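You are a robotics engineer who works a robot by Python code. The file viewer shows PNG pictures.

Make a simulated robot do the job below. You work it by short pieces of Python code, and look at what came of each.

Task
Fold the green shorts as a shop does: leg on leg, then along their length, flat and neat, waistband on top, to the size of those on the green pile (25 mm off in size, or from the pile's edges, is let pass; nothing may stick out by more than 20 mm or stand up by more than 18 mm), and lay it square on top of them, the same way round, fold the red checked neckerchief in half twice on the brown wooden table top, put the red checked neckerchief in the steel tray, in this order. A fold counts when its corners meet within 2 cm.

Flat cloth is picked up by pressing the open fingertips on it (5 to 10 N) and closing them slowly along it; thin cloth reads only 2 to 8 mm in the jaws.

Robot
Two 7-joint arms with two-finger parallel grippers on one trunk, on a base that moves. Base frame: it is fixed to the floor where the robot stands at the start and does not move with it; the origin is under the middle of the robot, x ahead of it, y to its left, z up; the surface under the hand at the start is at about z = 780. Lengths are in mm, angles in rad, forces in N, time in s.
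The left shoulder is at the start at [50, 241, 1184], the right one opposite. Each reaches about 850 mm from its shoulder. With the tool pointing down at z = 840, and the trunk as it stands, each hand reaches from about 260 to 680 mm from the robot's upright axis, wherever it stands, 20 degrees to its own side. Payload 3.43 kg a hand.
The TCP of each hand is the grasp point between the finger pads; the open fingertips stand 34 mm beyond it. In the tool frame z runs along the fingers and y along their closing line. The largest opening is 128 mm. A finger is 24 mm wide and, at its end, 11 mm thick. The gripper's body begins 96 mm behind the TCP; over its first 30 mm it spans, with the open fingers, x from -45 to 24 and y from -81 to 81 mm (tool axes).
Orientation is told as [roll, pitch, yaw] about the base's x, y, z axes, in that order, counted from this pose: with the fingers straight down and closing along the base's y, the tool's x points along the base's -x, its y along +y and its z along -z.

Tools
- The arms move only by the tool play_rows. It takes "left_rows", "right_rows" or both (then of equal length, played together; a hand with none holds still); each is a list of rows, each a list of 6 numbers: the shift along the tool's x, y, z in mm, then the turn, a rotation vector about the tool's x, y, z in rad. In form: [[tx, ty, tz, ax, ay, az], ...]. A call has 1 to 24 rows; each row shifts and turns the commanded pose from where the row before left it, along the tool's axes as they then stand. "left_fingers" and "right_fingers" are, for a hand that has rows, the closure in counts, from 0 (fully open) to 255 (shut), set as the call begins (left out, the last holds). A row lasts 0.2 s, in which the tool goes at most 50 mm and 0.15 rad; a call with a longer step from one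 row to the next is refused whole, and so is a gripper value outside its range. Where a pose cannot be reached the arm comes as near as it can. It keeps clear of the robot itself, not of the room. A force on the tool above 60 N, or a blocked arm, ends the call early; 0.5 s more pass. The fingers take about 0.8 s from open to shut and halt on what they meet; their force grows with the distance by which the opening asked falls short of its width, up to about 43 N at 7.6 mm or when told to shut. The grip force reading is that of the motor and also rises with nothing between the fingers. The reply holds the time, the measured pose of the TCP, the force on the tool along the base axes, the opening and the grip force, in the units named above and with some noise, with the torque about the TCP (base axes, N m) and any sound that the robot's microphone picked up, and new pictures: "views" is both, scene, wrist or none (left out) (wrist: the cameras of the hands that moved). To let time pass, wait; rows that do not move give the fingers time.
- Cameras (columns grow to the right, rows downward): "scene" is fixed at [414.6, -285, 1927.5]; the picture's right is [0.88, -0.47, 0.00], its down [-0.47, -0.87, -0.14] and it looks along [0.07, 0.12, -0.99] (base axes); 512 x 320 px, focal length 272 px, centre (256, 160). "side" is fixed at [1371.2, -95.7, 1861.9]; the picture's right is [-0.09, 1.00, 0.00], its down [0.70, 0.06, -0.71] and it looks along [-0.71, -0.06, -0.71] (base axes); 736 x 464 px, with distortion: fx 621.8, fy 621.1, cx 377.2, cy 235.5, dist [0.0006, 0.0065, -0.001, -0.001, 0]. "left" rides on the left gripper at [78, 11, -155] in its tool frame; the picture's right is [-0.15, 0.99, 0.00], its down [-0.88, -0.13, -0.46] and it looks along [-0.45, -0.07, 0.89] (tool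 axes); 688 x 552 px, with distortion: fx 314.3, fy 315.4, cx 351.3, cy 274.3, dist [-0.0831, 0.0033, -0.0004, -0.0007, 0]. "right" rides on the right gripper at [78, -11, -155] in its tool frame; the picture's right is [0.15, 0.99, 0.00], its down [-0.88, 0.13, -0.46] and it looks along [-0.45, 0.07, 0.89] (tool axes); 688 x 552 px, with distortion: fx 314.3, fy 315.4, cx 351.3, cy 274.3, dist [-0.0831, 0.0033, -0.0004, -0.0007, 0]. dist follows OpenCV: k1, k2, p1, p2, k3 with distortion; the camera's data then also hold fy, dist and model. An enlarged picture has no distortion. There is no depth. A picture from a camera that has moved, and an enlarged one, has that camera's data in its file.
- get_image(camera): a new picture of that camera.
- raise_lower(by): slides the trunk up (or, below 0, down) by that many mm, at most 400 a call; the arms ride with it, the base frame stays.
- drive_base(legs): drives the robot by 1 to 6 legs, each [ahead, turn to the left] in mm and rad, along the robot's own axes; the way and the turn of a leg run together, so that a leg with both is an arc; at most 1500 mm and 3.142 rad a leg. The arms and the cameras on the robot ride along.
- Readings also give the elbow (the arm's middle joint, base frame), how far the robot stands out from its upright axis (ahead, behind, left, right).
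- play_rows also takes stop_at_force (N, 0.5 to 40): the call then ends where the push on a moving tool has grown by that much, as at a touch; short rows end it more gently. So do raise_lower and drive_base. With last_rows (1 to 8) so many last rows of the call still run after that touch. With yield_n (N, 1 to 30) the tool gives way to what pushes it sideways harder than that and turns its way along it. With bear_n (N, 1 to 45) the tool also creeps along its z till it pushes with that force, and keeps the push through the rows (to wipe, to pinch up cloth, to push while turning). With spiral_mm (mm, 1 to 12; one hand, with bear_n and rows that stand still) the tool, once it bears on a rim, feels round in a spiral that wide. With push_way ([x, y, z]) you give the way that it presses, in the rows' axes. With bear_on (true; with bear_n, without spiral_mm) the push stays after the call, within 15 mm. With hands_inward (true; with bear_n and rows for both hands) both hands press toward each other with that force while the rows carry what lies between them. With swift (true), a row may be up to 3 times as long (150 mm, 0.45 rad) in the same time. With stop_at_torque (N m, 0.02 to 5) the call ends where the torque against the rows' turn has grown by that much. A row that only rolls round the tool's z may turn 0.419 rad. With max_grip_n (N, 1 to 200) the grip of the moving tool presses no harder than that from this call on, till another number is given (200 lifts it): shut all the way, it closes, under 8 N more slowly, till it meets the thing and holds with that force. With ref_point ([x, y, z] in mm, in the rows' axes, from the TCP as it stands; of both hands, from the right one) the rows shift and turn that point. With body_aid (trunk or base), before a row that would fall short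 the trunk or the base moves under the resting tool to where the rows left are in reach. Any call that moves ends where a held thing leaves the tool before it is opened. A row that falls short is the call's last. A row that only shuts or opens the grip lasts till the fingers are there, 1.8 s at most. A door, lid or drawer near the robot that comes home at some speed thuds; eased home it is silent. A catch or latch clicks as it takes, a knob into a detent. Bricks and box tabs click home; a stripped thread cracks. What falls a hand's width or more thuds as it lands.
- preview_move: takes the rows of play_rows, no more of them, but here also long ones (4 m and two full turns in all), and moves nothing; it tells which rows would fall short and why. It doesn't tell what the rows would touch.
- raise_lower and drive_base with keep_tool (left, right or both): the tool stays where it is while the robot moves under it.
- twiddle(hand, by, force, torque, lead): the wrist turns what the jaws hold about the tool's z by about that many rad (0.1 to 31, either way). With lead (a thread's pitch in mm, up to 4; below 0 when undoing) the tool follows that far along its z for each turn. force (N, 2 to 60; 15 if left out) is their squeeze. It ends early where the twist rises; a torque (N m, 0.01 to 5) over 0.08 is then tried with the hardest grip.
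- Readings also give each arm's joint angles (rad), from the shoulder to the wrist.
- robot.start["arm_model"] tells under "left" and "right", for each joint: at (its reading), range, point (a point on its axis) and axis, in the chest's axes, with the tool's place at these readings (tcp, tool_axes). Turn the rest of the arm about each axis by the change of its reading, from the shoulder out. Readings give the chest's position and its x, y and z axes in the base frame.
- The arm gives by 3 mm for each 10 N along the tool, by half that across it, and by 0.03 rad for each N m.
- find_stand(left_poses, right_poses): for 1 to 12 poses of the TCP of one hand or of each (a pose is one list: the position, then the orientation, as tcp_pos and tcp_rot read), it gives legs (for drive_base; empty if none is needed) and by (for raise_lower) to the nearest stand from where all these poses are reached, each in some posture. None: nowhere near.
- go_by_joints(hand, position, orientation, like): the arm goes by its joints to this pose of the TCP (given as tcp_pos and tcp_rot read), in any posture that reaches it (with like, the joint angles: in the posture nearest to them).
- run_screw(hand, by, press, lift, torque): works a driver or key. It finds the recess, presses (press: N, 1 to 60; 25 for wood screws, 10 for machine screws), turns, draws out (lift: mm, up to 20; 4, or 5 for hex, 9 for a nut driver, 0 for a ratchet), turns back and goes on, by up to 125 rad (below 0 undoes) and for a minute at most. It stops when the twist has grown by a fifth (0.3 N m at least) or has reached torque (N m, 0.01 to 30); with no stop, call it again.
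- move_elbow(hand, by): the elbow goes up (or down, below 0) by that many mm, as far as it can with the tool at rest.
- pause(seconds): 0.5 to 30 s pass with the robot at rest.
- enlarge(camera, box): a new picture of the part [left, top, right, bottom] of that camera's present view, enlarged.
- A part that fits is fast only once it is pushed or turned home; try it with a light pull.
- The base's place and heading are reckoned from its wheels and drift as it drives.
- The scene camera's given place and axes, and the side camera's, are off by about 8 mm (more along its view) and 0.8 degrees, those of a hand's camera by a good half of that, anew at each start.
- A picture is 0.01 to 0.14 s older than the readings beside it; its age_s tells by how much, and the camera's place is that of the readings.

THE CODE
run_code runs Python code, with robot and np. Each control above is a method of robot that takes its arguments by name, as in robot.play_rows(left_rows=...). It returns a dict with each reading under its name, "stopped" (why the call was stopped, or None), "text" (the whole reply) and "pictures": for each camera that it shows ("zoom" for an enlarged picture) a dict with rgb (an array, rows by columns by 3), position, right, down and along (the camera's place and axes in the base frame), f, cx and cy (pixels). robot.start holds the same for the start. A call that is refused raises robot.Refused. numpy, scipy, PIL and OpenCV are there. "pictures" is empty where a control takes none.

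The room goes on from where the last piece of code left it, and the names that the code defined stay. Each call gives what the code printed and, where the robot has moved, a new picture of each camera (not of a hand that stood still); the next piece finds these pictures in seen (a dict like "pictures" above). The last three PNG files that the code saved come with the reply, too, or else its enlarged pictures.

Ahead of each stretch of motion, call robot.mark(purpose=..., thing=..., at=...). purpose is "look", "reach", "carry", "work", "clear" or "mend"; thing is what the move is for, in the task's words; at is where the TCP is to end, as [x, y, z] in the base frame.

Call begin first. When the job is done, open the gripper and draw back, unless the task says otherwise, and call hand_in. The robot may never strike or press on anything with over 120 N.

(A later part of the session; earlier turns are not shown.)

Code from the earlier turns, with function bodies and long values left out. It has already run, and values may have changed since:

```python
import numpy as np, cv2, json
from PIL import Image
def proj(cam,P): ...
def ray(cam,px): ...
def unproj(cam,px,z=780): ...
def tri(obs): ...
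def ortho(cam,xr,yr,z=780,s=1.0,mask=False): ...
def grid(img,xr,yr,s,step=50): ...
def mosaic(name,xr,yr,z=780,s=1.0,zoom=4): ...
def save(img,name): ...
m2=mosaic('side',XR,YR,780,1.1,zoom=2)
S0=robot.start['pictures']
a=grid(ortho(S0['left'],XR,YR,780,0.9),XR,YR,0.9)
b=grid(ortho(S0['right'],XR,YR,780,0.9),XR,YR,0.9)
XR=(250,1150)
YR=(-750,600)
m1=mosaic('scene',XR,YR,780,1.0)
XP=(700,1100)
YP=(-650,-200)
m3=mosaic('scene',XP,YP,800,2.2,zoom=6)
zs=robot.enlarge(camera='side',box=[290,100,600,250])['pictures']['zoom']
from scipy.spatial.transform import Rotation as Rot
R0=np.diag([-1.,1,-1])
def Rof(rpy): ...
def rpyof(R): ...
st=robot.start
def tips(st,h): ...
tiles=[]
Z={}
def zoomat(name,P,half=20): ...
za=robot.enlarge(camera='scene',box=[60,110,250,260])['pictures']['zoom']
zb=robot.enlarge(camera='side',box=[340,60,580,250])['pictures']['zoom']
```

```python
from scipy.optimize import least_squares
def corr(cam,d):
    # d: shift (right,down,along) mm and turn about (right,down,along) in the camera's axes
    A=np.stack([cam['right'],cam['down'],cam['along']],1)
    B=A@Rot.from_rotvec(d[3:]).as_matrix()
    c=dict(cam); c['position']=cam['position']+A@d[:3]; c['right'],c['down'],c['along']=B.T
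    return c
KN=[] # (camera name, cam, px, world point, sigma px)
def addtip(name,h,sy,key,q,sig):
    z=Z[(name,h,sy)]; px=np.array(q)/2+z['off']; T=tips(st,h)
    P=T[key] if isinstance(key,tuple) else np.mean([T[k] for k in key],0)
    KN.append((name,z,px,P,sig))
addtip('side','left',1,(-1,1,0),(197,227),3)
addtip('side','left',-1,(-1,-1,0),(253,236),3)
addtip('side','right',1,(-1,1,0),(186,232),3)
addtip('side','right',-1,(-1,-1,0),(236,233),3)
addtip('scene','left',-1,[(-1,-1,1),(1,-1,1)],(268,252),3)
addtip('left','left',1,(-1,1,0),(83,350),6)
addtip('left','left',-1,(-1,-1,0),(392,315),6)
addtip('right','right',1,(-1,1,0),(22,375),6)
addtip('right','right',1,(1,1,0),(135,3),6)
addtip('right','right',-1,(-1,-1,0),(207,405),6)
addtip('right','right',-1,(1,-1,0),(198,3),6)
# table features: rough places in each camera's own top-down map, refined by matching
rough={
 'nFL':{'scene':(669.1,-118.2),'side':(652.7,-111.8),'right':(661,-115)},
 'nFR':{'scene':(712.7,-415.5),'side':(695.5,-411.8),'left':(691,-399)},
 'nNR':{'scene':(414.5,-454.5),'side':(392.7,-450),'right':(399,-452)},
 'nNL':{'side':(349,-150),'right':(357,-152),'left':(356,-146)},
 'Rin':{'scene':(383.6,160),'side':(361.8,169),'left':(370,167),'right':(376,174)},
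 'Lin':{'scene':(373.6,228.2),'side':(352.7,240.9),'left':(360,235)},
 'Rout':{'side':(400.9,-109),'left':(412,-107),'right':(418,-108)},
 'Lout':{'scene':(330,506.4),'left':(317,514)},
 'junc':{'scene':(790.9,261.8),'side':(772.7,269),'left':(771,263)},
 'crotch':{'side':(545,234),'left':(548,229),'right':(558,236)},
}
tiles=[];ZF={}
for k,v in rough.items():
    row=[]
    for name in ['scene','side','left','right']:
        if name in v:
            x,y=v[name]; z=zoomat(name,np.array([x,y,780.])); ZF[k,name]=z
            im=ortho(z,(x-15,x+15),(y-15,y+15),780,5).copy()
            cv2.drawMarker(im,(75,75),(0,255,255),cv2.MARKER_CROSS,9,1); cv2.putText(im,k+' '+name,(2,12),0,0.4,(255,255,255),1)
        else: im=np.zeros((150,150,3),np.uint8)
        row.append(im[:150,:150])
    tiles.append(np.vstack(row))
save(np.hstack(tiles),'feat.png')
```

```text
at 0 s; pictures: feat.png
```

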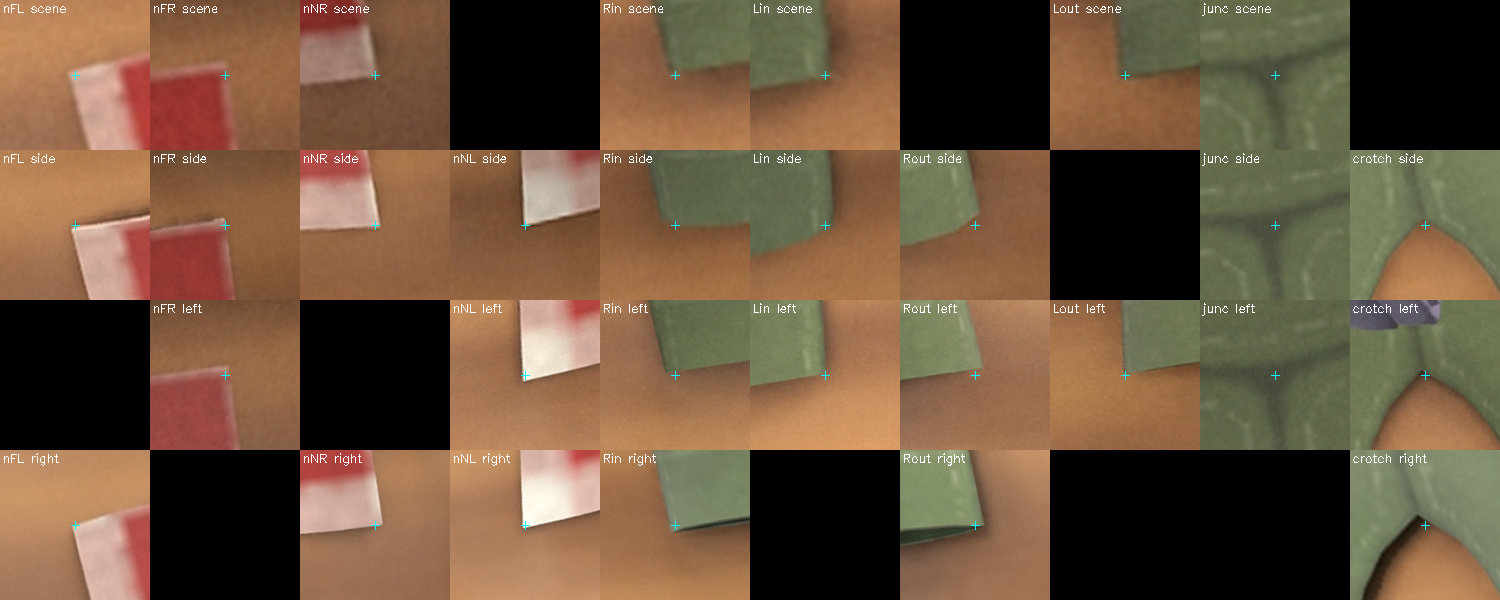

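```python
fine={('nFL','scene'):(69,72),('nFL','side'):(72,79),('nFL','right'):(73,75),
('nFR','scene'):(77,62),('nFR','side'):(75,69),('nFR','left'):(79,66),
('nNR','scene'):(77,76),('nNR','side'):(80,77),('nNR','right'):(83,75),
('nNL','side'):(75,75),('nNL','left'):(73,81),('nNL','right'):(73,78),
('Rin','scene'):(68,72),('Rin','side'):(65,72),('Rin','left'):(67,73),('Rin','right'):(72,81),
('Lin','scene'):(80,77),('Lin','side'):(83,72),('Lin','left'):(77,74),
('Rout','side'):(80,66),('Rout','left'):(83,68),('Rout','right'):(84,76),
('Lout','scene'):(70,79),('Lout','left'):(76,74),
('junc','scene'):(68,68),('junc','side'):(70,68),('junc','left'):(66,69),
('crotch','side'):(73,70),('crotch','left'):(72,70),('crotch','right'):(68,65)}
FE={}  # feature -> list of (name, cam, px), height over the table and its sigma
for (k,name),(u,v) in fine.items():
    x,y=rough[k][name]; P=np.array([x+(75-v)/5,y+(75-u)/5,780.])
    FE.setdefault(k,{'obs':[],'h':1.0 if k[0]=='n' else 4.0,'hs':0.7 if k[0]=='n' else 2.5,'P':P})['obs'].append((name,ZF[k,name],proj(ZF[k,name],P)))
names=['scene','side','left','right']
PRI={'scene':[6,6,12,.01,.01,.01],'side':[6,6,12,.01,.01,.01],'left':[3.5,3.5,7,.006,.006,.006],'right':[3.5,3.5,7,.006,.006,.006]}
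ZT=[780,5]
def solve():
    keys=list(FE)
    def res(p):
        D={n:p[i*6:i*6+6]*PRI[n] for i,n in enumerate(names)}; zt=p[24]
        r=list(p[:24])+[(zt-ZT[0])/ZT[1]]
        for n,c,px,P,sg in KN: r+=list((proj(corr(c,D[n]),P)-px)/sg)
        for j,k in enumerate(keys):
            P=p[25+3*j:28+3*j]; f=FE[k]
            if f['h'] is not None: r.append((P[2]-zt-f['h'])/f['hs'])
            for n,c,px in f['obs']:
                dist=(P-c['position'])@c['along']; sg=f.get('mm',0.8)*c['f']/dist
                r+=list((proj(corr(c,D[n]),P)-px)/sg)
        return np.array(r)
    p0=np.r_[np.zeros(24),ZT[0],np.concatenate([FE[k]['P'] for k in keys])]
    s=least_squares(res,p0,loss='soft_l1',f_scale=2)
    D={n:s.x[i*6:i*6+6]*PRI[n] for i,n in enumerate(names)}
    cov=np.linalg.inv(s.jac.T@s.jac); sd=np.sqrt(np.diag(cov))
    print('rms',np.sqrt(np.mean(s.fun**2)).round(2),'max',np.abs(s.fun).max().round(1),'table',s.x[24].round(1),sd[24].round(1))
    for n in names: print(n,D[n][:3].round(1),np.degrees(D[n][3:]).round(2))
    for j,k in enumerate(keys):
        FE[k]['P']=s.x[25+3*j:28+3*j]; print(k,FE[k]['P'].round(1),sd[25+3*j:28+3*j].round(1))
    return D
CAL=solve()
def C(name,cam): return corr(cam,CAL[name])
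za2=C('scene',za); zb2=C('side',zb)
for nm,a,b in [('stud R',(545,385),(367,240)),('stud mid',(540,318),(441,262)),('screw',(472,317),(436,39))]:
    print(nm,tri([(za2,np.array(a)/2),(zb2,np.array(b)/1.5)]).round(0))
# silhouettes of the robot's front
for nm,px in [('belt',(520,250)),('pelvis top',(520,393)),('pelvis low',(520,520)),('hip plate',(400,392)),('knee seam',(350,553))]:
    d=ray(zb2,np.array(px)/1.5); print(nm,[(x,round((zb2['position']+d*(x-zb2['position'][0])/d[0])[2])) for x in (100,150,200,250)])
for nm,px,zs_ in [('wheel',(745,440),(60,100)),('knee R',(742,400),(200,300,400)),('knee L',(650,230),(200,300,400)),('seam R',(610,410),(400,500,600))]:
    print(nm,[unproj(za2,np.array(px)/2,z).round(0) for z in zs_])
```

```text
rms 0.41 max 1.4 table 778.8 1.2
scene [-2.5 -3.3 -1.3] [-0.09 -0.55  0.42]
side [-0.2  1.3  4.6] [-0.22  0.04  0.07]
left [ 0.2  3.3 -6.2] [-0.46  0.06  0.14]
right [4.7 0.9 5.3] [ 0.09 -0.03 -0.22]
nFL [ 658.3 -110.6  779.9] [1.  0.8 1.2]
nFR [ 701.9 -409.5  779.7] [1.2 1.3 1.3]
nNR [ 401.  -447.1  779.9] [1.1 1.1 1.2]
nNL [ 357.9 -148.4  779.8] [0.9 0.7 1.2]
Rin [374.5 169.7 782.9] [1.  1.  1.4]
Lin [364.1 237.  781.2] [1.2 1.1 1.8]
Rout [ 417.  -108.8  785.5] [0.8 0.7 1.3]
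Lout [321.4 517.8 782.9] [1.7 2.9 2.6]
junc [782.  267.1 783.5] [1.5 1.2 1.5]
crotch [555.5 232.  782.3] [1.1 1.  1.5]
stud R [ 119. -127.  981.]
stud mid [139. -77. 981.]
screw [ 147.  -90. 1149.]
belt [(100, 966), (150, 1001), (200, 1036), (250, 1071)]
pelvis top [(100, 844), (150, 884), (200, 924), (250, 964)]
pelvis low [(100, 723), (150, 768), (200, 813), (250, 857)]
hip plate [(100, 839), (150, 879), (200, 919), (250, 959)]
knee seam [(100, 679), (150, 726), (200, 772), (250, 819)]
wheel [array([  73., -208.,   60.]), array([  81., -210.,  100.])]
knee R [array([ 122., -160.,  200.]), array([ 139., -167.,  300.]), array([ 155., -174.,  400.])]
knee L [array([115., 131., 200.]), array([133., 107., 300.]), array([150.,  83., 400.])]
seam R [array([  -2., -103.,  400.]), array([  25., -115.,  500.]), array([  53., -126.,  600.])]
at 0 s; pictures: none, as the robot has not moved
```

```python
def mosaic(name,xr,yr,z=780,s=1.0,zoom=4):
    base=C(name,robot.get_image(camera=name)['pictures'][name])
    h,w=base['rgb'].shape[:2]
    out=ortho(base,xr,yr,z,s)
    Cn=proj(base,np.array([[x,y,z] for x in xr for y in yr]))
    l,t=np.maximum(Cn.min(0),0); r,b=np.minimum(Cn.max(0),[w,h])
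    tw,th=w/zoom,h/zoom
    nx=1+max(0,int(np.ceil((r-l-tw)/(tw*0.92)))); ny=1+max(0,int(np.ceil((b-t-th)/(th*0.92))))
    for cx in np.linspace(l,max(l,r-tw),nx):
        for cy in np.linspace(t,max(t,b-th),ny):
            x0=int(min(cx,w-tw)); y0=int(min(cy,h-th))
            zc=C(name,robot.enlarge(camera=name,box=[x0,y0,int(x0+tw),int(y0+th)])['pictures']['zoom'])
            im,m=ortho(zc,xr,yr,z,s,mask=True)
            out[m]=im[m]
    return out
XR=(220,920);YR=(-170,620)
m1=mosaic('scene',XR,YR,783,1.5); save(grid(m1,XR,YR,1.5),'scene_o.png')
m2=mosaic('side',XR,YR,783,1.5,zoom=3); save(grid(m2,XR,YR,1.5),'side_o.png')
XP=(700,1070);YP=(-620,-220)
m3=mosaic('scene',XP,YP,805,2,zoom=6); m4=mosaic('side',XP,YP,805,2,zoom=4)
save(np.hstack([grid(m3,XP,YP,2),grid(m4,XP,YP,2)]),'pile_o.png')
```

```text
at 0 s; pictures: scene_o.png, side_o.png, pile_o.png
```

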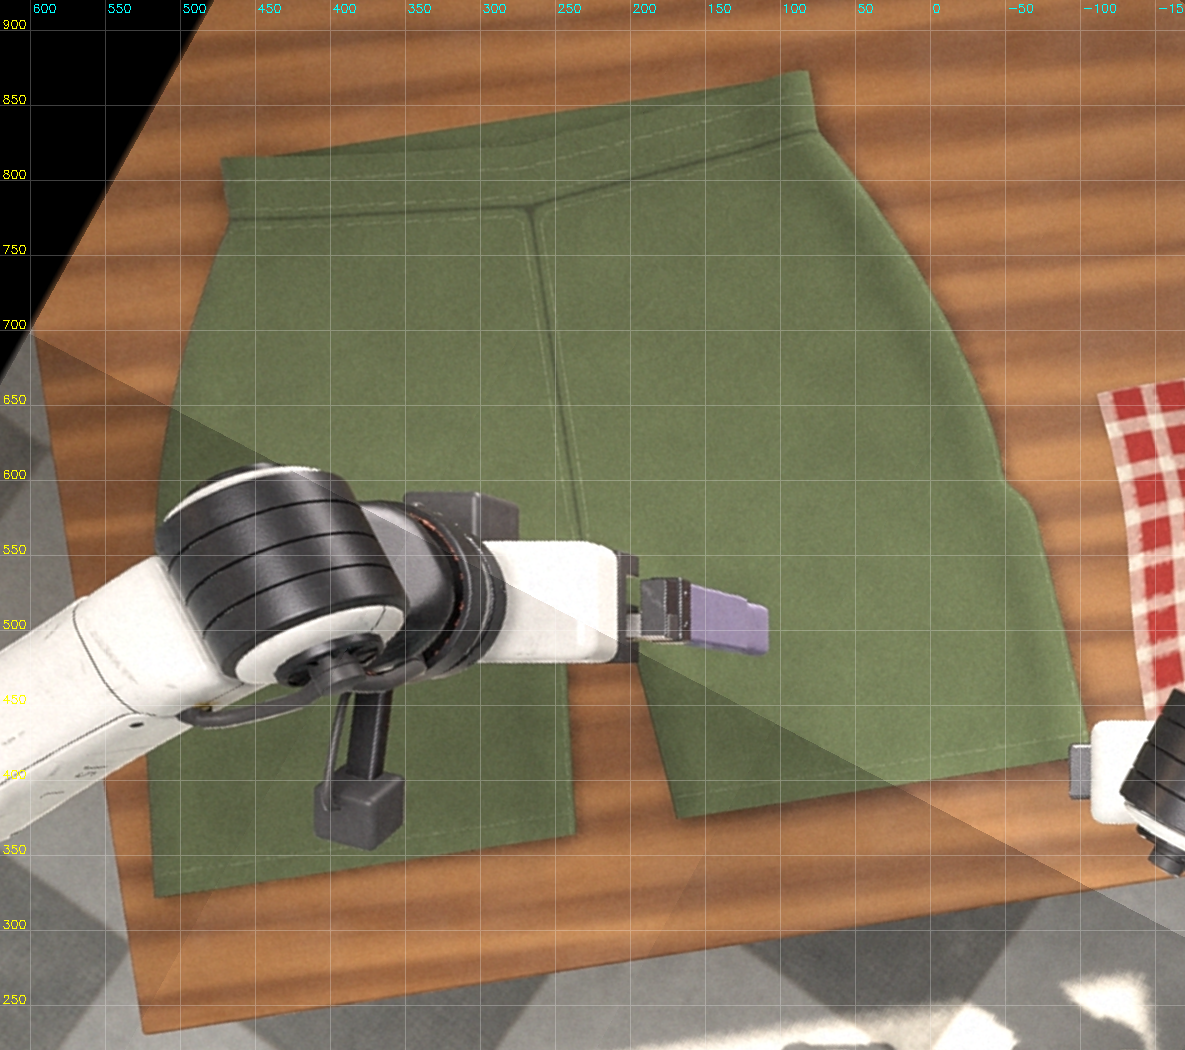

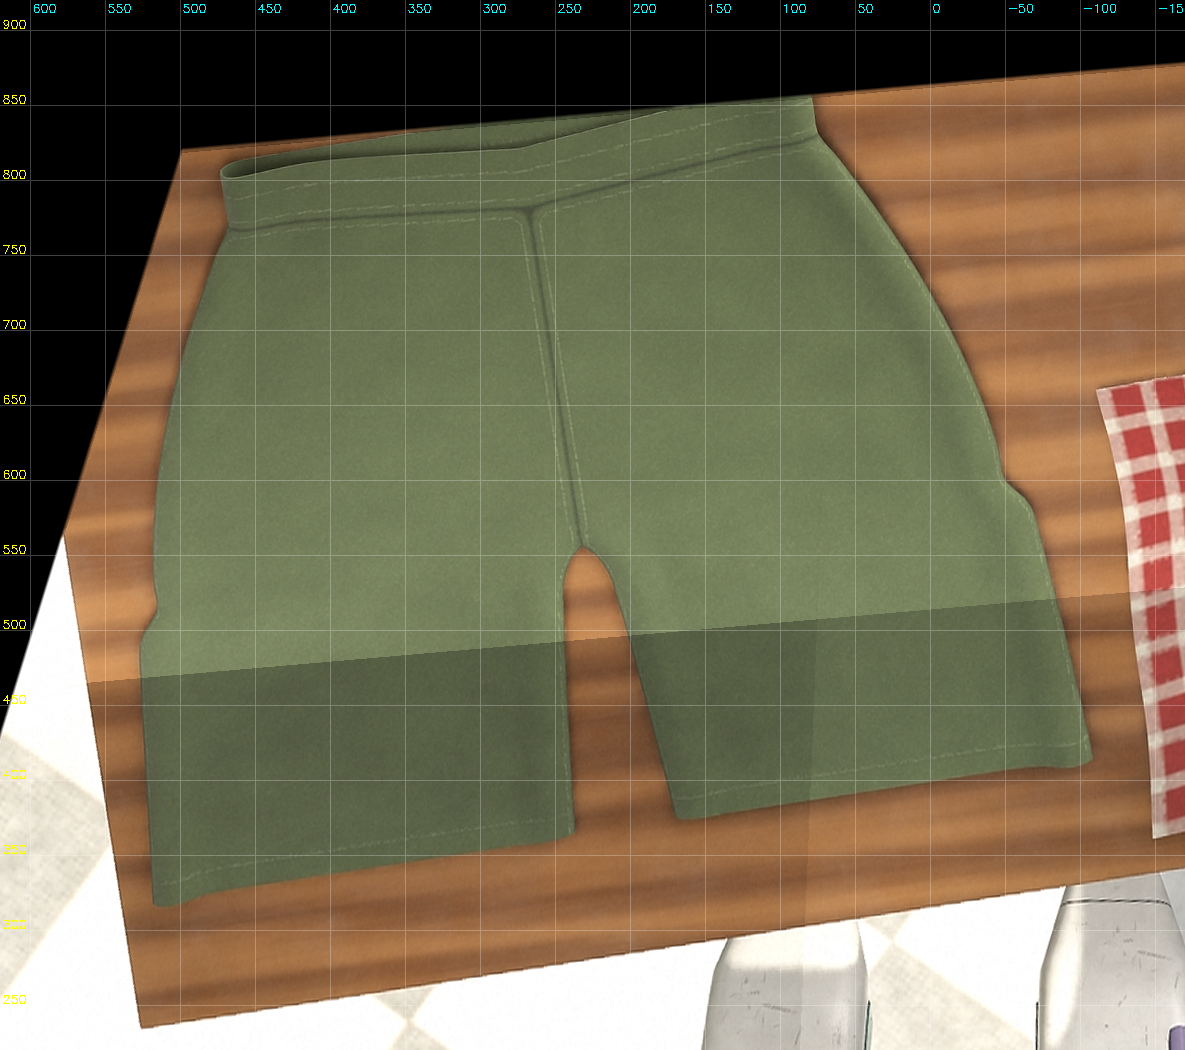

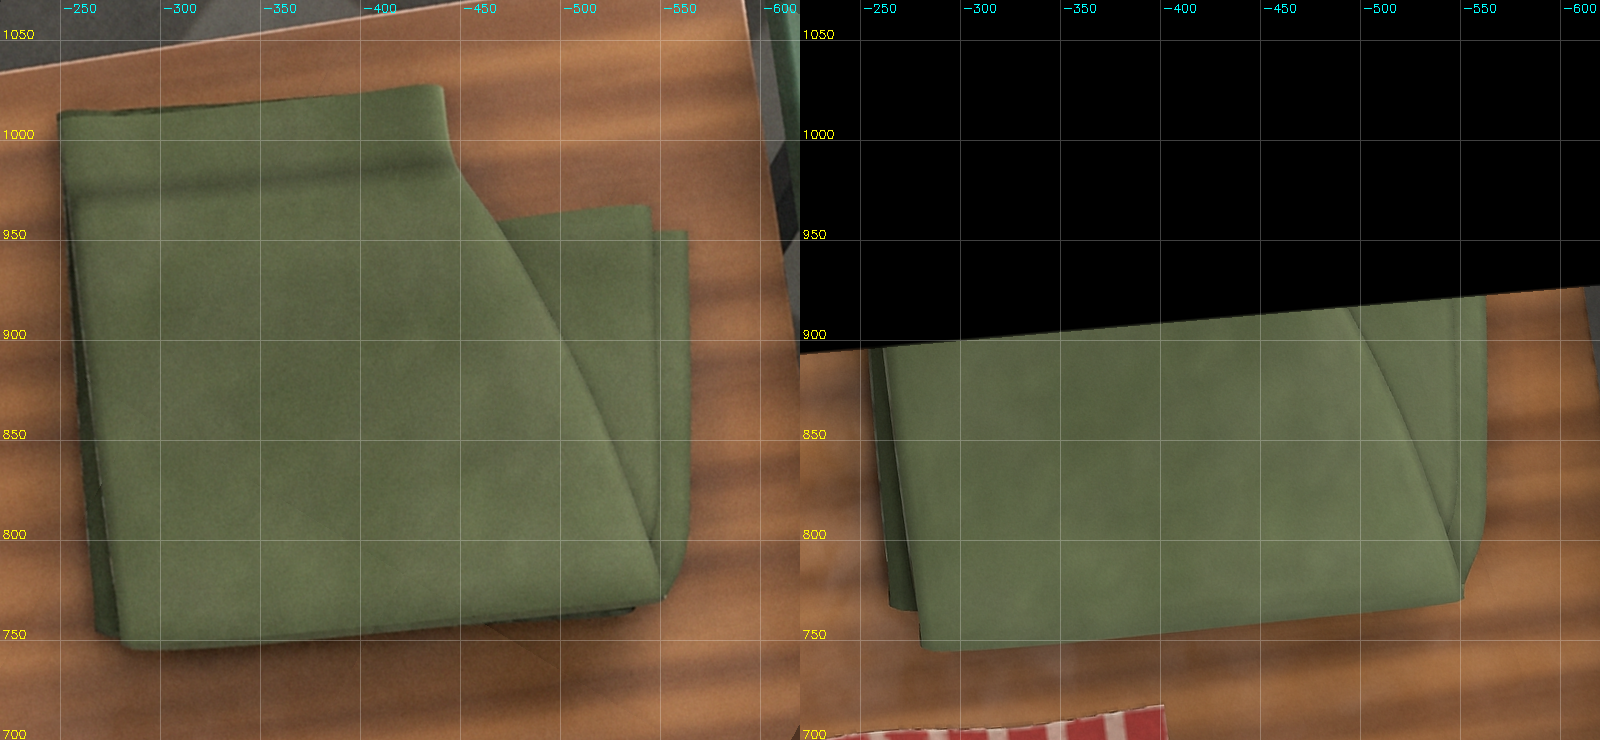

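```python
print('hip corner',tri([(za2,np.array((552,440))/2),(zb2,np.array((322,372))/1.5)]).round(0))
for nm,px in [('L plate',(778,390)),('L thigh',(768,500)),('R plate',(283,420)),('R thigh',(273,560)),('R top',(292,295))]:
    d=ray(zb2,np.array(px)/1.5); print(nm,[(zb2['position']+d*(x-zb2['position'][0])/d[0]).round(0) for x in (-50,0,50)])
for px in [(500,520),(600,475),(470,530)]:
    print([unproj(za2,np.array(px)/2,z).round(0) for z in (600,700,780)])
AM=robot.start['arm_model']
def fk(h,q,full=False):
    m=AM[h]; R=np.eye(3); t=np.zeros(3); pts=[];axs=[]
    for i in range(7):
        a=np.array(m['axis'][i]); a=a/np.linalg.norm(a); p=np.array(m['point'][i])
        pts.append(R@p+t); axs.append(R@a)
        Ri=Rot.from_rotvec(a*(q[i]-m['at'][i])).as_matrix()
        t=R@(p-Ri@p)+t; R=R@Ri
    P=R@np.array(m['tcp'])+t; Rt=R@np.array(m['tool_axes']).T
    return (P,Rt,np.array(pts),np.array(axs)) if full else (P,Rt)
def ik(h,P,Rt,q0,it=120):
    q=np.array(q0,float); lo,hi=np.array(AM[h]['range']).T; lo=lo+.04; hi=hi-.04; mid=(lo+hi)/2
    for k in range(it):
        p,R,pts,axs=fk(h,q,True)
        e=np.r_[(P-p),200*Rot.from_matrix(Rt@R.T).as_rotvec()]
        if np.linalg.norm(e)<0.3: break
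        J=np.vstack([np.cross(axs,p-pts).T,200*axs.T])
        free=np.ones(7,bool)
        for _ in range(3):
            Jf=J*free; dq=Jf.T@np.linalg.solve(Jf@Jf.T+100*np.eye(6),e)
            bad=((q<=lo)&(dq<0))|((q>=hi)&(dq>0))
            if not bad.any(): break
            free&=~bad
        dq*=min(1,0.25/np.abs(dq).max()); q=np.clip(q+dq,lo,hi)
    return q,np.linalg.norm(e),pts
AL=np.radians(8.6); O=np.array([555.5,232.0])
def Rz(a): return Rot.from_euler('z',a).as_matrix()
def W(u,v,z=0): return np.r_[O,0]+Rz(AL)@np.array([u,v,z])
def UV(P): return Rz(-AL)@(np.array([P[0],P[1],P[2] if len(P)>2 else 0])-np.r_[O,0])
def tool(yaw=0,fwd=0,left=0,al=None):
    # degrees; yaw about the tool's own axis from the table's direction, fingers tipped ahead / to the left
    al=AL if al is None else al
    return Rz(al)@Rot.from_euler('x',np.radians(left)).as_matrix()@Rot.from_euler('y',-np.radians(fwd)).as_matrix()@Rz(np.radians(yaw))@R0
def tcp_of(tip,R): return np.array(tip)-34*R[:,2]
def chk(h,base,tip,R,q0,cz=1183.6):
    b=np.array([base[0],base[1],cz]); B=Rz(base[2])
    q,e,pts=ik(h,B.T@(tcp_of(tip,R)-b),B.T@R,q0)
    return q,e,pts
def stand(d,v,phi): p=W(-276-d,v); return (p[0],p[1],AL+np.radians(phi))
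np.set_printoptions(suppress=True,precision=2,linewidth=160)
qL0=AM['left']['at'];qR0=AM['right']['at']
for d,v0,ph in [(205,130,-35),(205,170,-35),(205,170,-30),(205,200,-40)]:
    b=stand(d,v0,ph); print('stand',d,v0,ph,np.array(b))
    for yaw in (0,):
        q,e,pts=chk('left',b,W(266,155,782),tool(yaw,4),qL0); print(' W0',q,round(e,1),pts[3].round(0),pts[5].round(0))
        q,e,pts=chk('right',b,W(-158,286,782),tool(yaw),qR0); print(' H0',q,round(e,1),pts[3].round(0),pts[5].round(0))
print(robot.find_stand(left_poses=[list(tcp_of(W(266,160,782),tool()))+list(rpyof(tool()))],right_poses=[list(tcp_of(W(-158,286,782),tool()))+list(rpyof(tool()))])['text'])
```

```text
hip corner [  52. -154.  816.]
L plate [array([-50., 195., 741.]), array([  0., 185., 780.]), array([ 50., 174., 820.])]
L thigh [array([-50., 205., 627.]), array([  0., 195., 670.]), array([ 50., 184., 713.])]
R plate [array([ -50., -194.,  683.]), array([   0., -190.,  724.]), array([  50., -187.,  766.])]
R thigh [array([ -50., -201.,  527.]), array([   0., -197.,  573.]), array([  50., -193.,  620.])]
R top [array([ -50., -188.,  808.]), array([   0., -185.,  845.]), array([  50., -181.,  882.])]
[array([-110., -176.,  600.]), array([ -70., -184.,  700.]), array([ -39., -190.,  780.])]
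[array([  11., -186.,  600.]), array([  41., -193.,  700.]), array([  65., -198.,  780.])]
[array([-144., -170.,  600.]), array([-102., -178.,  700.]), array([ -68., -185.,  780.])]
stand 205 130 -35 [ 60.47 288.61  -0.46]
 W0 [ 1.42  0.7  -1.81  0.75 -1.44  1.2  -2.49] 0.0 [295. 427. -43.] [ 582.  438. -132.]
 H0 [ 0.73 -0.36 -1.54  1.39 -2.28  1.73 -1.81] 147.9 [ 279. -113. -166.] [ 221.  182. -176.]
stand 205 170 -35 [ 54.49 328.16  -0.46]
 W0 [ 1.4   0.58 -1.79  0.61 -1.44  1.22 -2.49] 0.0 [316. 393. -49.] [ 605.  405. -132.]
 H0 [ 0.76 -0.36 -1.49  1.38 -2.31  1.79 -1.85] 126.0 [ 281. -113. -163.] [ 242.  185. -167.]
stand 205 170 -30 [ 54.49 328.16  -0.37]
 W0 [ 1.36  0.24 -1.74  0.13 -1.41  1.27 -2.73] 0.9 [348. 297. -67.] [ 637.  351. -132.]
 H0 [ 0.8  -0.36 -1.46  1.36 -2.32  1.76 -1.85] 95.5 [ 287. -113. -154.] [ 257.  186. -157.]
stand 205 200 -40 [ 50.   357.82  -0.55]
 W0 [ 1.42  0.68 -1.81  0.72 -1.44  1.21 -2.4 ] 0.0 [300. 421. -44.] [ 587.  434. -132.]
 H0 [ 0.75 -0.36 -1.5   1.4  -2.31  1.8  -1.93] 119.5 [ 280. -113. -165.] [ 233.  184. -165.]
legs: [[0.0, 1.072], [939.7, 0.0], [0.0, -2.119]]
by: 0.0
at 0 s; pictures: scene, side
```

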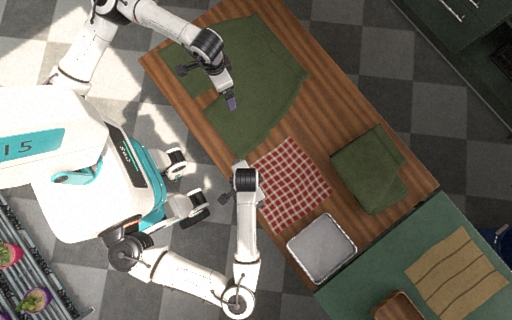

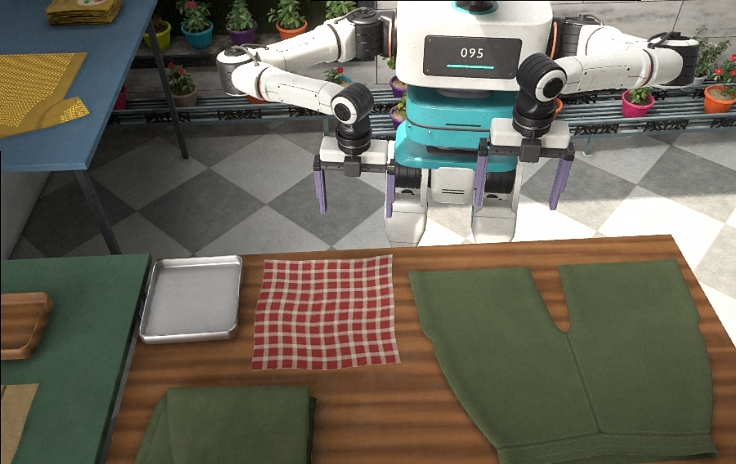

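```python
from scipy.spatial.transform import Slerp
from scipy.interpolate import PchipInterpolator
cur=robot.start
def pose(h,r=None):
    r=r or cur
    return np.array(r[h+'_tcp_pos'],float),Rof(r[h+'_tcp_rot'])
def rows_of(p0,poses):
    out=[];P,R=p0
    for Q,S in poses:
        out.append([float(x) for x in np.r_[R.T@(Q-P),Rot.from_matrix(R.T@S).as_rotvec()]]); P,R=Q,S
    return out
def TP(u,v,z,yaw=0,fwd=0,left=0):
    R=tool(yaw,fwd,left); return tcp_of(W(u,v,z),R),R
def as_now(ps,b):
    # a pose at stand b, told as it would be for the robot where it stands now
    x,y,hd=cur['robot x, y, heading']; B=Rz(hd-b[2])
    return np.array([x,y,0])+B@(ps[0]-np.array([b[0],b[1],0])),B@ps[1]
def foldpose(th,rW=152,rH=268,yl=0,yr=0,fW=0,lW=0,fH=0,lH=0):
    t=np.radians(th)
    return TP(-166,rH*np.cos(t),783+rH*np.sin(t)*.95,yl,fH,lH),TP(272,rW*np.cos(t),783+rW*np.sin(t)*.95,yr,fW,lW)
def trial(d,v0,p0,p1,yl=0,yr=0,f0=10,verbose=True):
    A=stand(d,v0,p0); B=stand(d,v0,p1); M=stand(d,v0,(p0+p1)/2)
    seq=[(A,(TP(-166,287,900,yl),TP(272,170,880,yr,f0+5))),(A,(TP(-166,287,783,yl),TP(272,170,783,yr,f0))),
         (A,foldpose(30,yl=yl,yr=yr,fW=20,lH=-15)),(A,foldpose(65,yl=yl,yr=yr,fW=35,lW=10,lH=-20)),
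         (M,foldpose(65,yl=yl,yr=yr,fW=35,lW=10,lH=-20)),(B,foldpose(65,yl=yl,yr=yr,fW=35,lW=10,lH=-20)),
         (B,foldpose(100,yl=yl,yr=yr,fW=33,lW=15,lH=-15)),(B,foldpose(140,yl=yl,yr=yr,fW=30,lW=25,lH=-25)),
         (B,foldpose(177,140,256,yl=yl,yr=yr,fW=25,lW=30,lH=-32))]
    L=[as_now(p[0],b) for b,p in seq]; Rr=[as_now(p[1],b) for b,p in seq]
    r=robot.preview_move(left_rows=rows_of(pose('left'),L),right_rows=rows_of(pose('right'),Rr))
    print(d,v0,p0,p1,yl,yr,f0,'->',r['text'])
    ql,qr=qL0,qR0
    if verbose:
        for b,p in seq:
            ql,el,pl=chk('left',b,p[0][0]+34*p[0][1][:,2],p[0][1],ql); qr,er,pr=chk('right',b,p[1][0]+34*p[1][1][:,2],p[1][1],qr)
            print('  L',ql,round(el),pl[5].round(0),' R',qr,round(er),pr[5].round(0))
    return r
r=trial(235,-50,60,20); print(r.keys())
```

```text
235 -50 60 20 0 0 10 -> left hand would fall short: row 4, 9 (row 4: the arm would meet the robot's body; short by 23.0 mm and 0.017 rad; no clear posture reaches the last pose from here; it does with the tool turned by [-0.244, 0.087, 0.0] rad about the base axes; with body_aid the robot looks for a place from which the rows are in reach)
  L [ 1.62 -0.25 -1.7   0.98 -1.46  1.48 -2.96] 0 [ 464. -130.  -14.]  R [ 1.46  0.94 -1.52  0.91 -1.82  1.37 -2.09] 0 [ 547. -508.  -43.]
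  L [ 1.41 -0.29 -1.84  0.91 -1.57  1.29 -2.96] 5 [ 458. -129. -130.]  R [ 1.29  0.76 -1.5   0.54 -1.7   1.22 -2.29] 0 [ 558. -527. -135.]
  L [ 1.42 -0.24 -1.37  0.98 -1.57  1.63 -2.96] 4 [ 473. -121.  -12.]  R [ 1.41  1.1  -1.57  1.17 -1.91  1.27 -1.95] 0 [ 503. -507.  -75.]
  L [ 1.58 -0.36 -1.27  1.08 -1.38  1.69 -2.7 ] 0 [ 394. -171.   84.]  R [ 1.42  1.52 -1.58  1.73 -2.19  1.13 -1.64] 0 [ 380. -506.  -52.]
  L [ 1.51  0.09 -1.23  1.52 -1.38  1.66 -2.38] 0 [429. -26.  84.]  R [ 1.45  0.9  -1.55  1.39 -2.19  1.15 -1.74] 0 [ 530. -346.  -52.]
  L [ 1.45  0.55 -1.16  1.89 -1.36  1.64 -2.13] 0 [412. 122.  84.]  R [ 1.47  0.23 -1.54  0.81 -2.1   1.04 -2.02] 0 [ 616. -144.  -52.]
  L [ 1.61  0.05 -1.26  1.71 -1.42  1.62 -1.8 ] 0 [349. -49. 111.]  R [ 1.45  0.57 -1.48  1.13 -2.02  1.02 -2.05] 0 [ 585. -250.  -40.]
  L [ 1.43 -0.27 -1.43  1.49 -1.65  1.31 -1.75] 0 [ 310. -157.    8.]  R [ 1.29  0.83 -1.4   1.18 -1.78  0.79 -2.31] 0 [ 552. -377.  -96.]
  L [ 1.11 -0.33 -1.67  1.28 -1.83  0.97 -1.91] 0 [ 303. -177. -159.]  R [ 1.11  0.76 -1.31  0.88 -1.44  0.71 -2.76] 0 [ 556. -428. -182.]
dict_keys(['stopped', 'text', 'left hand would fall short', 'pictures'])
at 0 s; pictures: scene, side
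```

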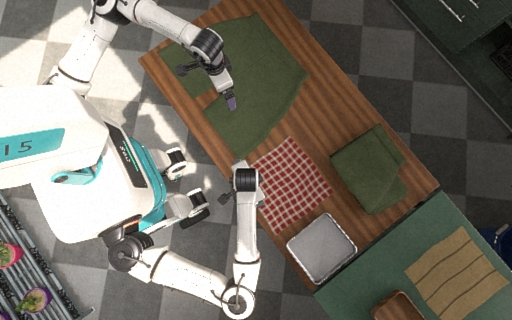

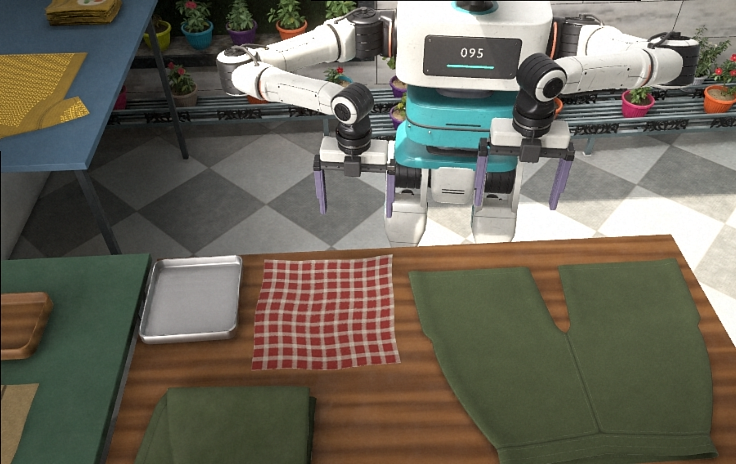

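```python
def trial(d,v0,p0,p1,yl=180,yr=0,f0=7,thm=55,verbose=True):
    A=stand(d,v0,p0); B=stand(d,v0,p1); M=stand(d,v0,(p0+p1)/2)
    kw=dict(yl=yl,yr=yr)
    mid=foldpose(thm,fW=38,lW=18,lH=-25,**kw)
    seq=[(stand(d,v0,p0),(TP(-166,250,1000,yl/2+20),TP(200,100,950,yr,25))),(A,(TP(-166,287,900,yl),TP(272,170,880,yr,f0+5))),(A,(TP(-166,287,783,yl),TP(272,170,783,yr,f0))),
         (A,(TP(-166,270,783,yl),TP(272,153,783,yr,f0))),
         (A,foldpose(28,fW=20,lW=8,lH=-15,**kw)),(A,mid),(M,mid),(B,mid),
         (B,foldpose(100,fW=36,lW=15,lH=-15,**kw)),(B,foldpose(140,fW=33,lW=20,lH=-22,**kw)),
         (B,foldpose(177,140,256,fW=30,lW=20,lH=-27,**kw)),(B,foldpose(177,200,316,fW=30,lW=20,lH=-40,**kw))]
    L=[as_now(p[0],b) for b,p in seq]; Rr=[as_now(p[1],b) for b,p in seq]
    r=robot.preview_move(left_rows=rows_of(pose('left'),L),right_rows=rows_of(pose('right'),Rr))
    print(d,v0,p0,p1,yl,yr,f0,'->',r['text'])
    ql,qr=qL0,qR0
    if verbose:
        for b,p in seq:
            ql,el,pl=chk('left',b,p[0][0]+34*p[0][1][:,2],p[0][1],ql); qr,er,pr=chk('right',b,p[1][0]+34*p[1][1][:,2],p[1][1],qr)
            print('  L',ql,round(el),pl[5].round(0),' R',qr,round(er),pr[5].round(0))
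    return r
r=trial(232,-40,60,10)
r=trial(232,-40,58,8,verbose=False)
r=trial(232,-40,58,8,yl=0,verbose=False)
r=trial(232,-55,60,8,f0=9,verbose=False)
r=trial(232,-25,56,5,f0=8,verbose=False)
```

```text
232 -40 60 10 180 0 7 -> every row is in reach
  L [ 1.9  -0.29 -1.71  1.05 -1.18  1.53 -0.96] 0 [ 422. -151.   86.]  R [ 1.56  1.36 -1.52  1.76 -2.    1.55 -1.71] 0 [ 418. -444.   11.]
  L [ 1.78 -0.29 -1.95  1.03 -1.16  1.32  0.18] 0 [ 454. -133.  -14.]  R [ 1.47  0.95 -1.53  0.88 -1.77  1.39 -2.14] 0 [ 544. -522.  -40.]
  L [ 1.55 -0.35 -2.09  0.91 -1.26  1.16  0.15] 0 [ 454. -133. -131.]  R [ 1.3   0.75 -1.51  0.47 -1.64  1.25 -2.36] 0 [ 555. -542. -133.]
  L [ 1.55 -0.36 -2.09  0.95 -1.27  1.15  0.2 ] 0 [ 439. -141. -131.]  R [ 1.29  0.84 -1.51  0.59 -1.64  1.24 -2.32] 0 [ 541. -550. -133.]
  L [ 1.69 -0.25 -1.85  0.98 -1.03  1.35  0.09] 0 [ 471. -123.  -20.]  R [ 1.36  1.23 -1.54  1.3  -1.87  1.12 -1.91] 0 [ 464. -526.  -82.]
  L [ 1.79 -0.26 -1.69  1.05 -0.88  1.43  0.21] 0 [ 437. -142.   53.]  R [ 1.32  1.56 -1.58  1.79 -2.32  0.96 -1.44] 0 [ 360. -501.  -80.]
  L [ 1.86  0.35 -1.78  1.62 -0.93  1.22  0.52] 0 [457.  56.  53.]  R [ 1.39  0.79 -1.54  1.37 -2.29  1.   -1.62] 0 [ 538. -302.  -80.]
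  L [ 2.02  0.99 -1.92  2.08 -1.04  1.16  0.78] 0 [390. 244.  53.]  R [ 1.41 -0.1  -1.49  0.46 -2.06  0.81 -2.14] 0 [615. -46. -80.]
  L [ 2.14  0.24 -1.79  1.86 -0.98  1.12  1.3 ] 0 [348.   3. 111.]  R [ 1.45  0.29 -1.5   0.93 -2.04  0.94 -2.13] 0 [ 604. -150.  -48.]
  L [ 1.96 -0.19 -1.86  1.59 -1.12  0.84  1.45] 0 [ 326. -123.   13.]  R [ 1.34  0.52 -1.44  1.   -1.88  0.82 -2.34] 0 [ 597. -261.  -95.]
  L [ 1.58 -0.36 -2.07  1.36 -1.41  0.61  1.49] 0 [ 321. -151. -147.]  R [ 1.21  0.45 -1.41  0.75 -1.74  0.71 -2.6 ] 0 [ 604. -289. -174.]
  L [ 1.4  -0.36 -2.02  1.27 -1.51  0.46  1.43] 0 [ 319. -160. -178.]  R [ 1.19  0.56 -1.37  0.78 -1.66  0.73 -2.73] 0 [ 593. -348. -171.]
232 -40 58 8 180 0 7 -> every row is in reach
232 -40 58 8 0 0 7 -> every row is in reach
232 -55 60 8 180 0 9 -> right hand would fall short: row 8 (row 8: the arm is stretched; short by 17.0 mm and 0.017 rad; another posture of the arm reaches the last pose; with body_aid the robot looks for a place from which the rows are in reach)
232 -25 56 5 180 0 8 -> right hand would fall short: row 8 (row 8: the arm is stretched; short by 13.0 mm and 0.017 rad; another posture of the arm reaches the last pose; with body_aid the robot looks for a place from which the rows are in reach)
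at 0 s; pictures: scene, side
```

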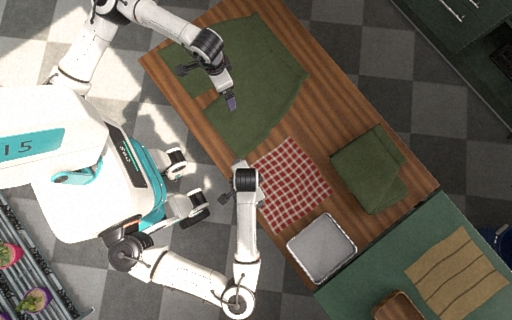

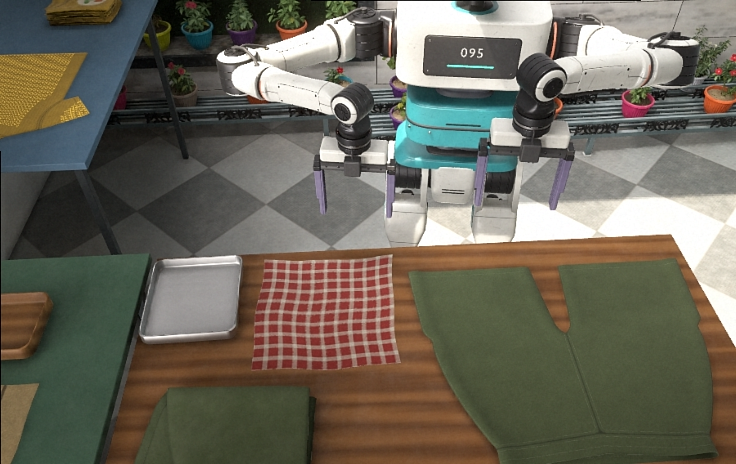

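```python
XF=(-900,900);YF=(-1200,1100)
a=grid(ortho(C('scene',S0['scene']),XF,YF,0,0.35),XF,YF,0.35,200)
b=grid(ortho(C('side',S0['side']),XF,YF,0,0.35),XF,YF,0.35,200)
c=grid(ortho(C('right',S0['right']),XF,YF,0,0.35),XF,YF,0.35,200)
d=grid(ortho(C('left',S0['left']),XF,YF,0,0.35),XF,YF,0.35,200)
save(np.vstack([np.hstack([a,b]),np.hstack([c,d])]),'floor.png')
print(unproj(C('side',S0['side']),(587,155),0))
for px in [(0,192),(45,250),(92,312)]: print([unproj(C('scene',S0['scene']),px,z).round(0) for z in (0,200,400)])
```

```text
[-1113.94   707.88     0.  ]
[array([-1182.,   640.,     0.]), array([-1016.,   545.,   200.]), array([-851.,  449.,  400.])]
[array([-1051.,   116.,     0.]), array([-899.,   75.,  200.]), array([-747.,   34.,  400.])]
[array([-926., -407.,    0.]), array([-787., -394.,  200.]), array([-648., -381.,  400.])]
at 0 s; pictures: floor.png
```

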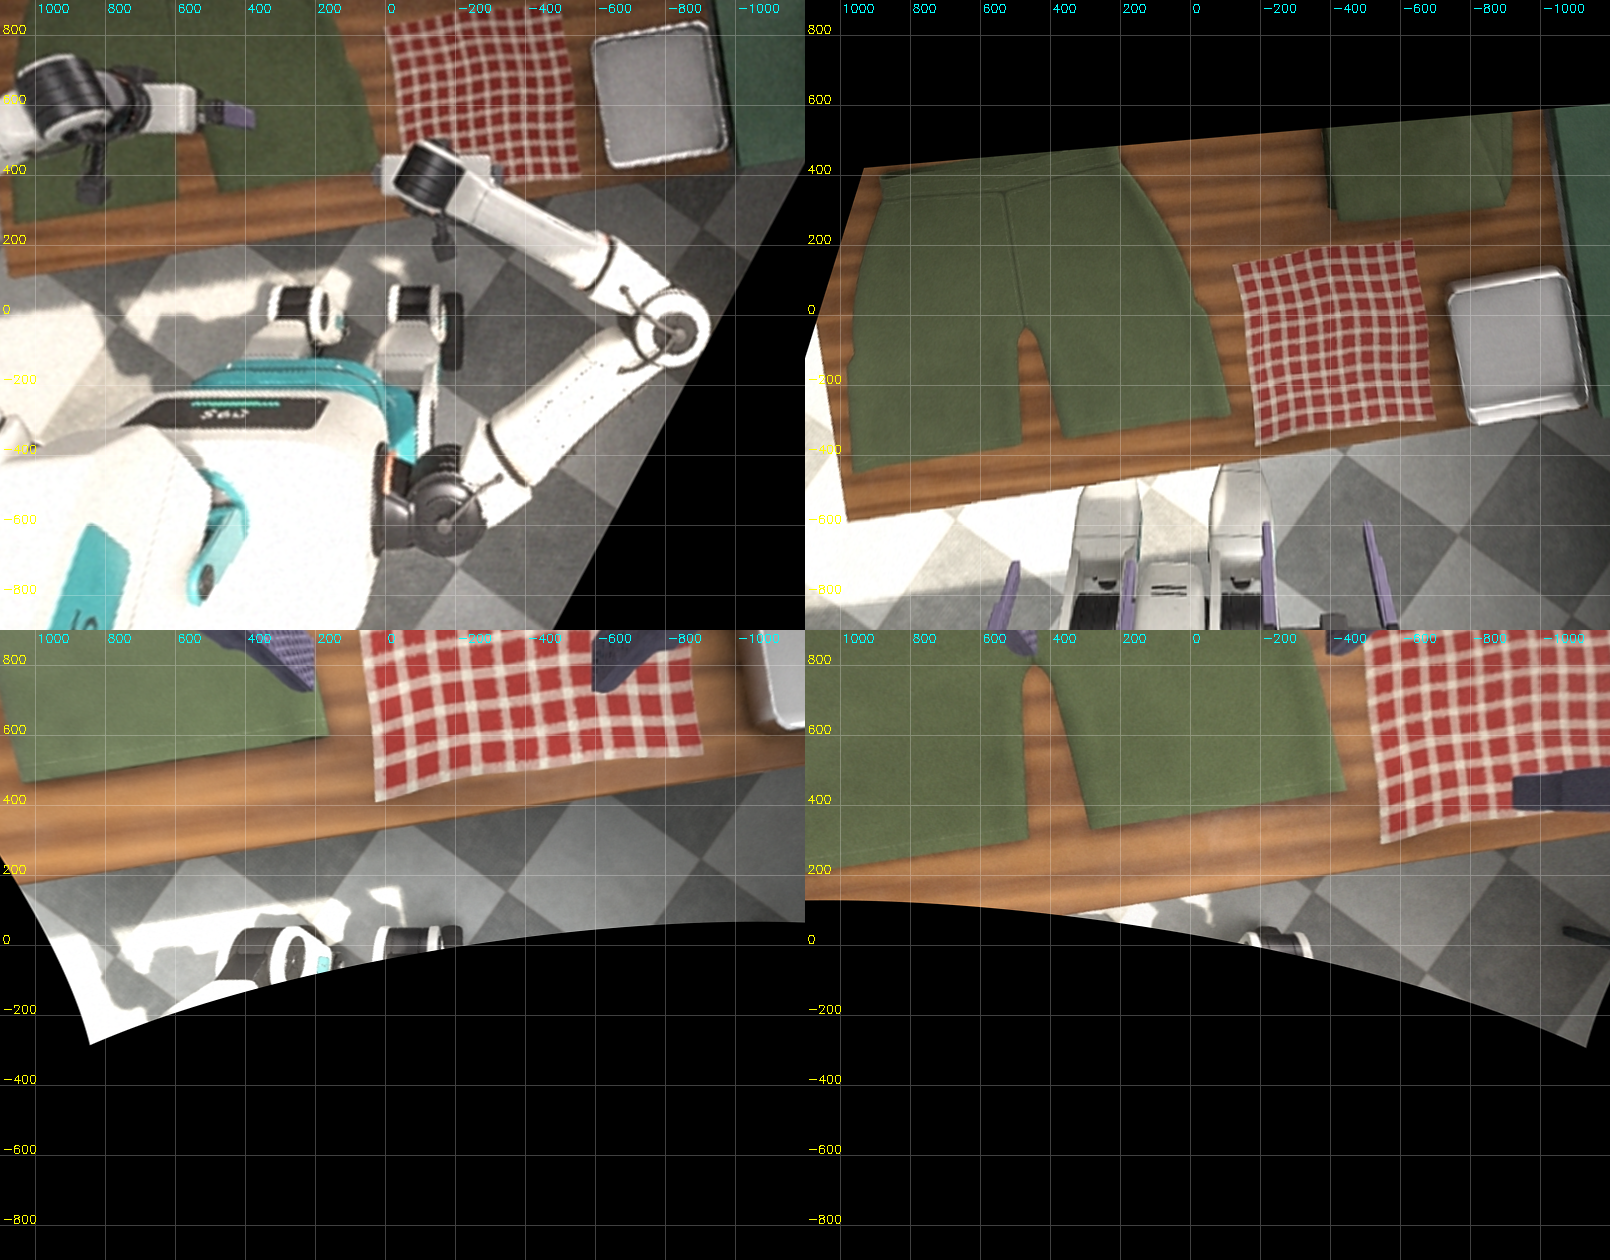

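```python
def show(r,hs=('left','right')):
    global cur
    cur=r
    print('t',r['time'],'stopped',r['stopped'],'base',r.get('robot x, y, heading'),'chest z',r['chest position'][2] if 'chest position' in r else None)
    for h in hs:
        P,R=pose(h,r); tip=P+34*R[:,2]
        print(' ',h,'tip uvz',UV(tip).round(1),'zaxis',(Rz(-AL)@R[:,2]).round(2),'F',np.array(r[h+'_ft_force']),'w',r[h+'_width'],'g',r[h+'_gripper_force'],'q',np.array(r[h+'_joint angles']))
    for k in r:
        if 'short' in k or 'sound' in k or 'heard' in k: print('  !',k,r[k])
A=stand(232,-40,58); print(A)
robot.mark(purpose='reach',thing='green shorts',at=list(TP(-166,287,783,180)[0]))
r=robot.drive_base(legs=[[0,1.033],[130,0.127]]); show(r); print(r['text'])
```

```text
(np.float64(59.19317216586944), np.float64(116.48579028871534), np.float64(1.1623892818282235))
t 4.2 stopped None base [64.3, 115.6, 1.128] chest z 1183.6
  left tip uvz [-311.9  404.3 1068.6] zaxis [ 0.  0. -1.] F [-0.2 -2.1  1.2] w 128.0 g 0.1 q [ 1.95  0.39 -1.61  1.46 -1.24  1.71 -2.06]
  right tip uvz [-91.2 173.2 958. ] zaxis [-0.  0. -1.] F [ 0.9 -0.2  0. ] w 128.0 g 0.1 q [ 1.59  0.93 -1.45  2.   -1.5   1.69 -2.06]
time: 4.2
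left_tcp_pos: [186.6, 585.1, 1102.6]
left_tcp_rot: [-0.002, -0.002, 1.129]
left_ft_force: [-0.2, -2.1, 1.2]
left_torque: [0.35, -0.18, -0.14]
left_width: 128.0
left_gripper_force: 0.1
left_joint angles: [1.946, 0.393, -1.611, 1.463, -1.237, 1.709, -2.058]
left_elbow: [-109.0, 552.0, 1291.0]
right_tcp_pos: [439.6, 389.6, 992.0]
right_tcp_rot: [0.004, 0.002, 1.126]
right_ft_force: [0.9, -0.2, 0.0]
right_torque: [0.01, 0.18, 0.07]
right_width: 128.0
right_gripper_force: 0.1
right_joint angles: [1.592, 0.93, -1.449, 2.002, -1.497, 1.689, -2.059]
right_elbow: [602.0, 138.0, 1190.0]
trunk travel left (down, up): [-355.0, 46.0]
robot x, y, heading: [64.3, 115.6, 1.128]
stands out: [520.0, 280.0, 400.0, 540.0]
chest position: [62.6, 114.3, 1183.6]
chest axes: [[0.4248, 0.9053, -0.0005], [-0.9053, 0.4248, -0.0001], [0.0001, 0.0005, 1.0]]
at 4 s; pictures: scene, right, left, side
```

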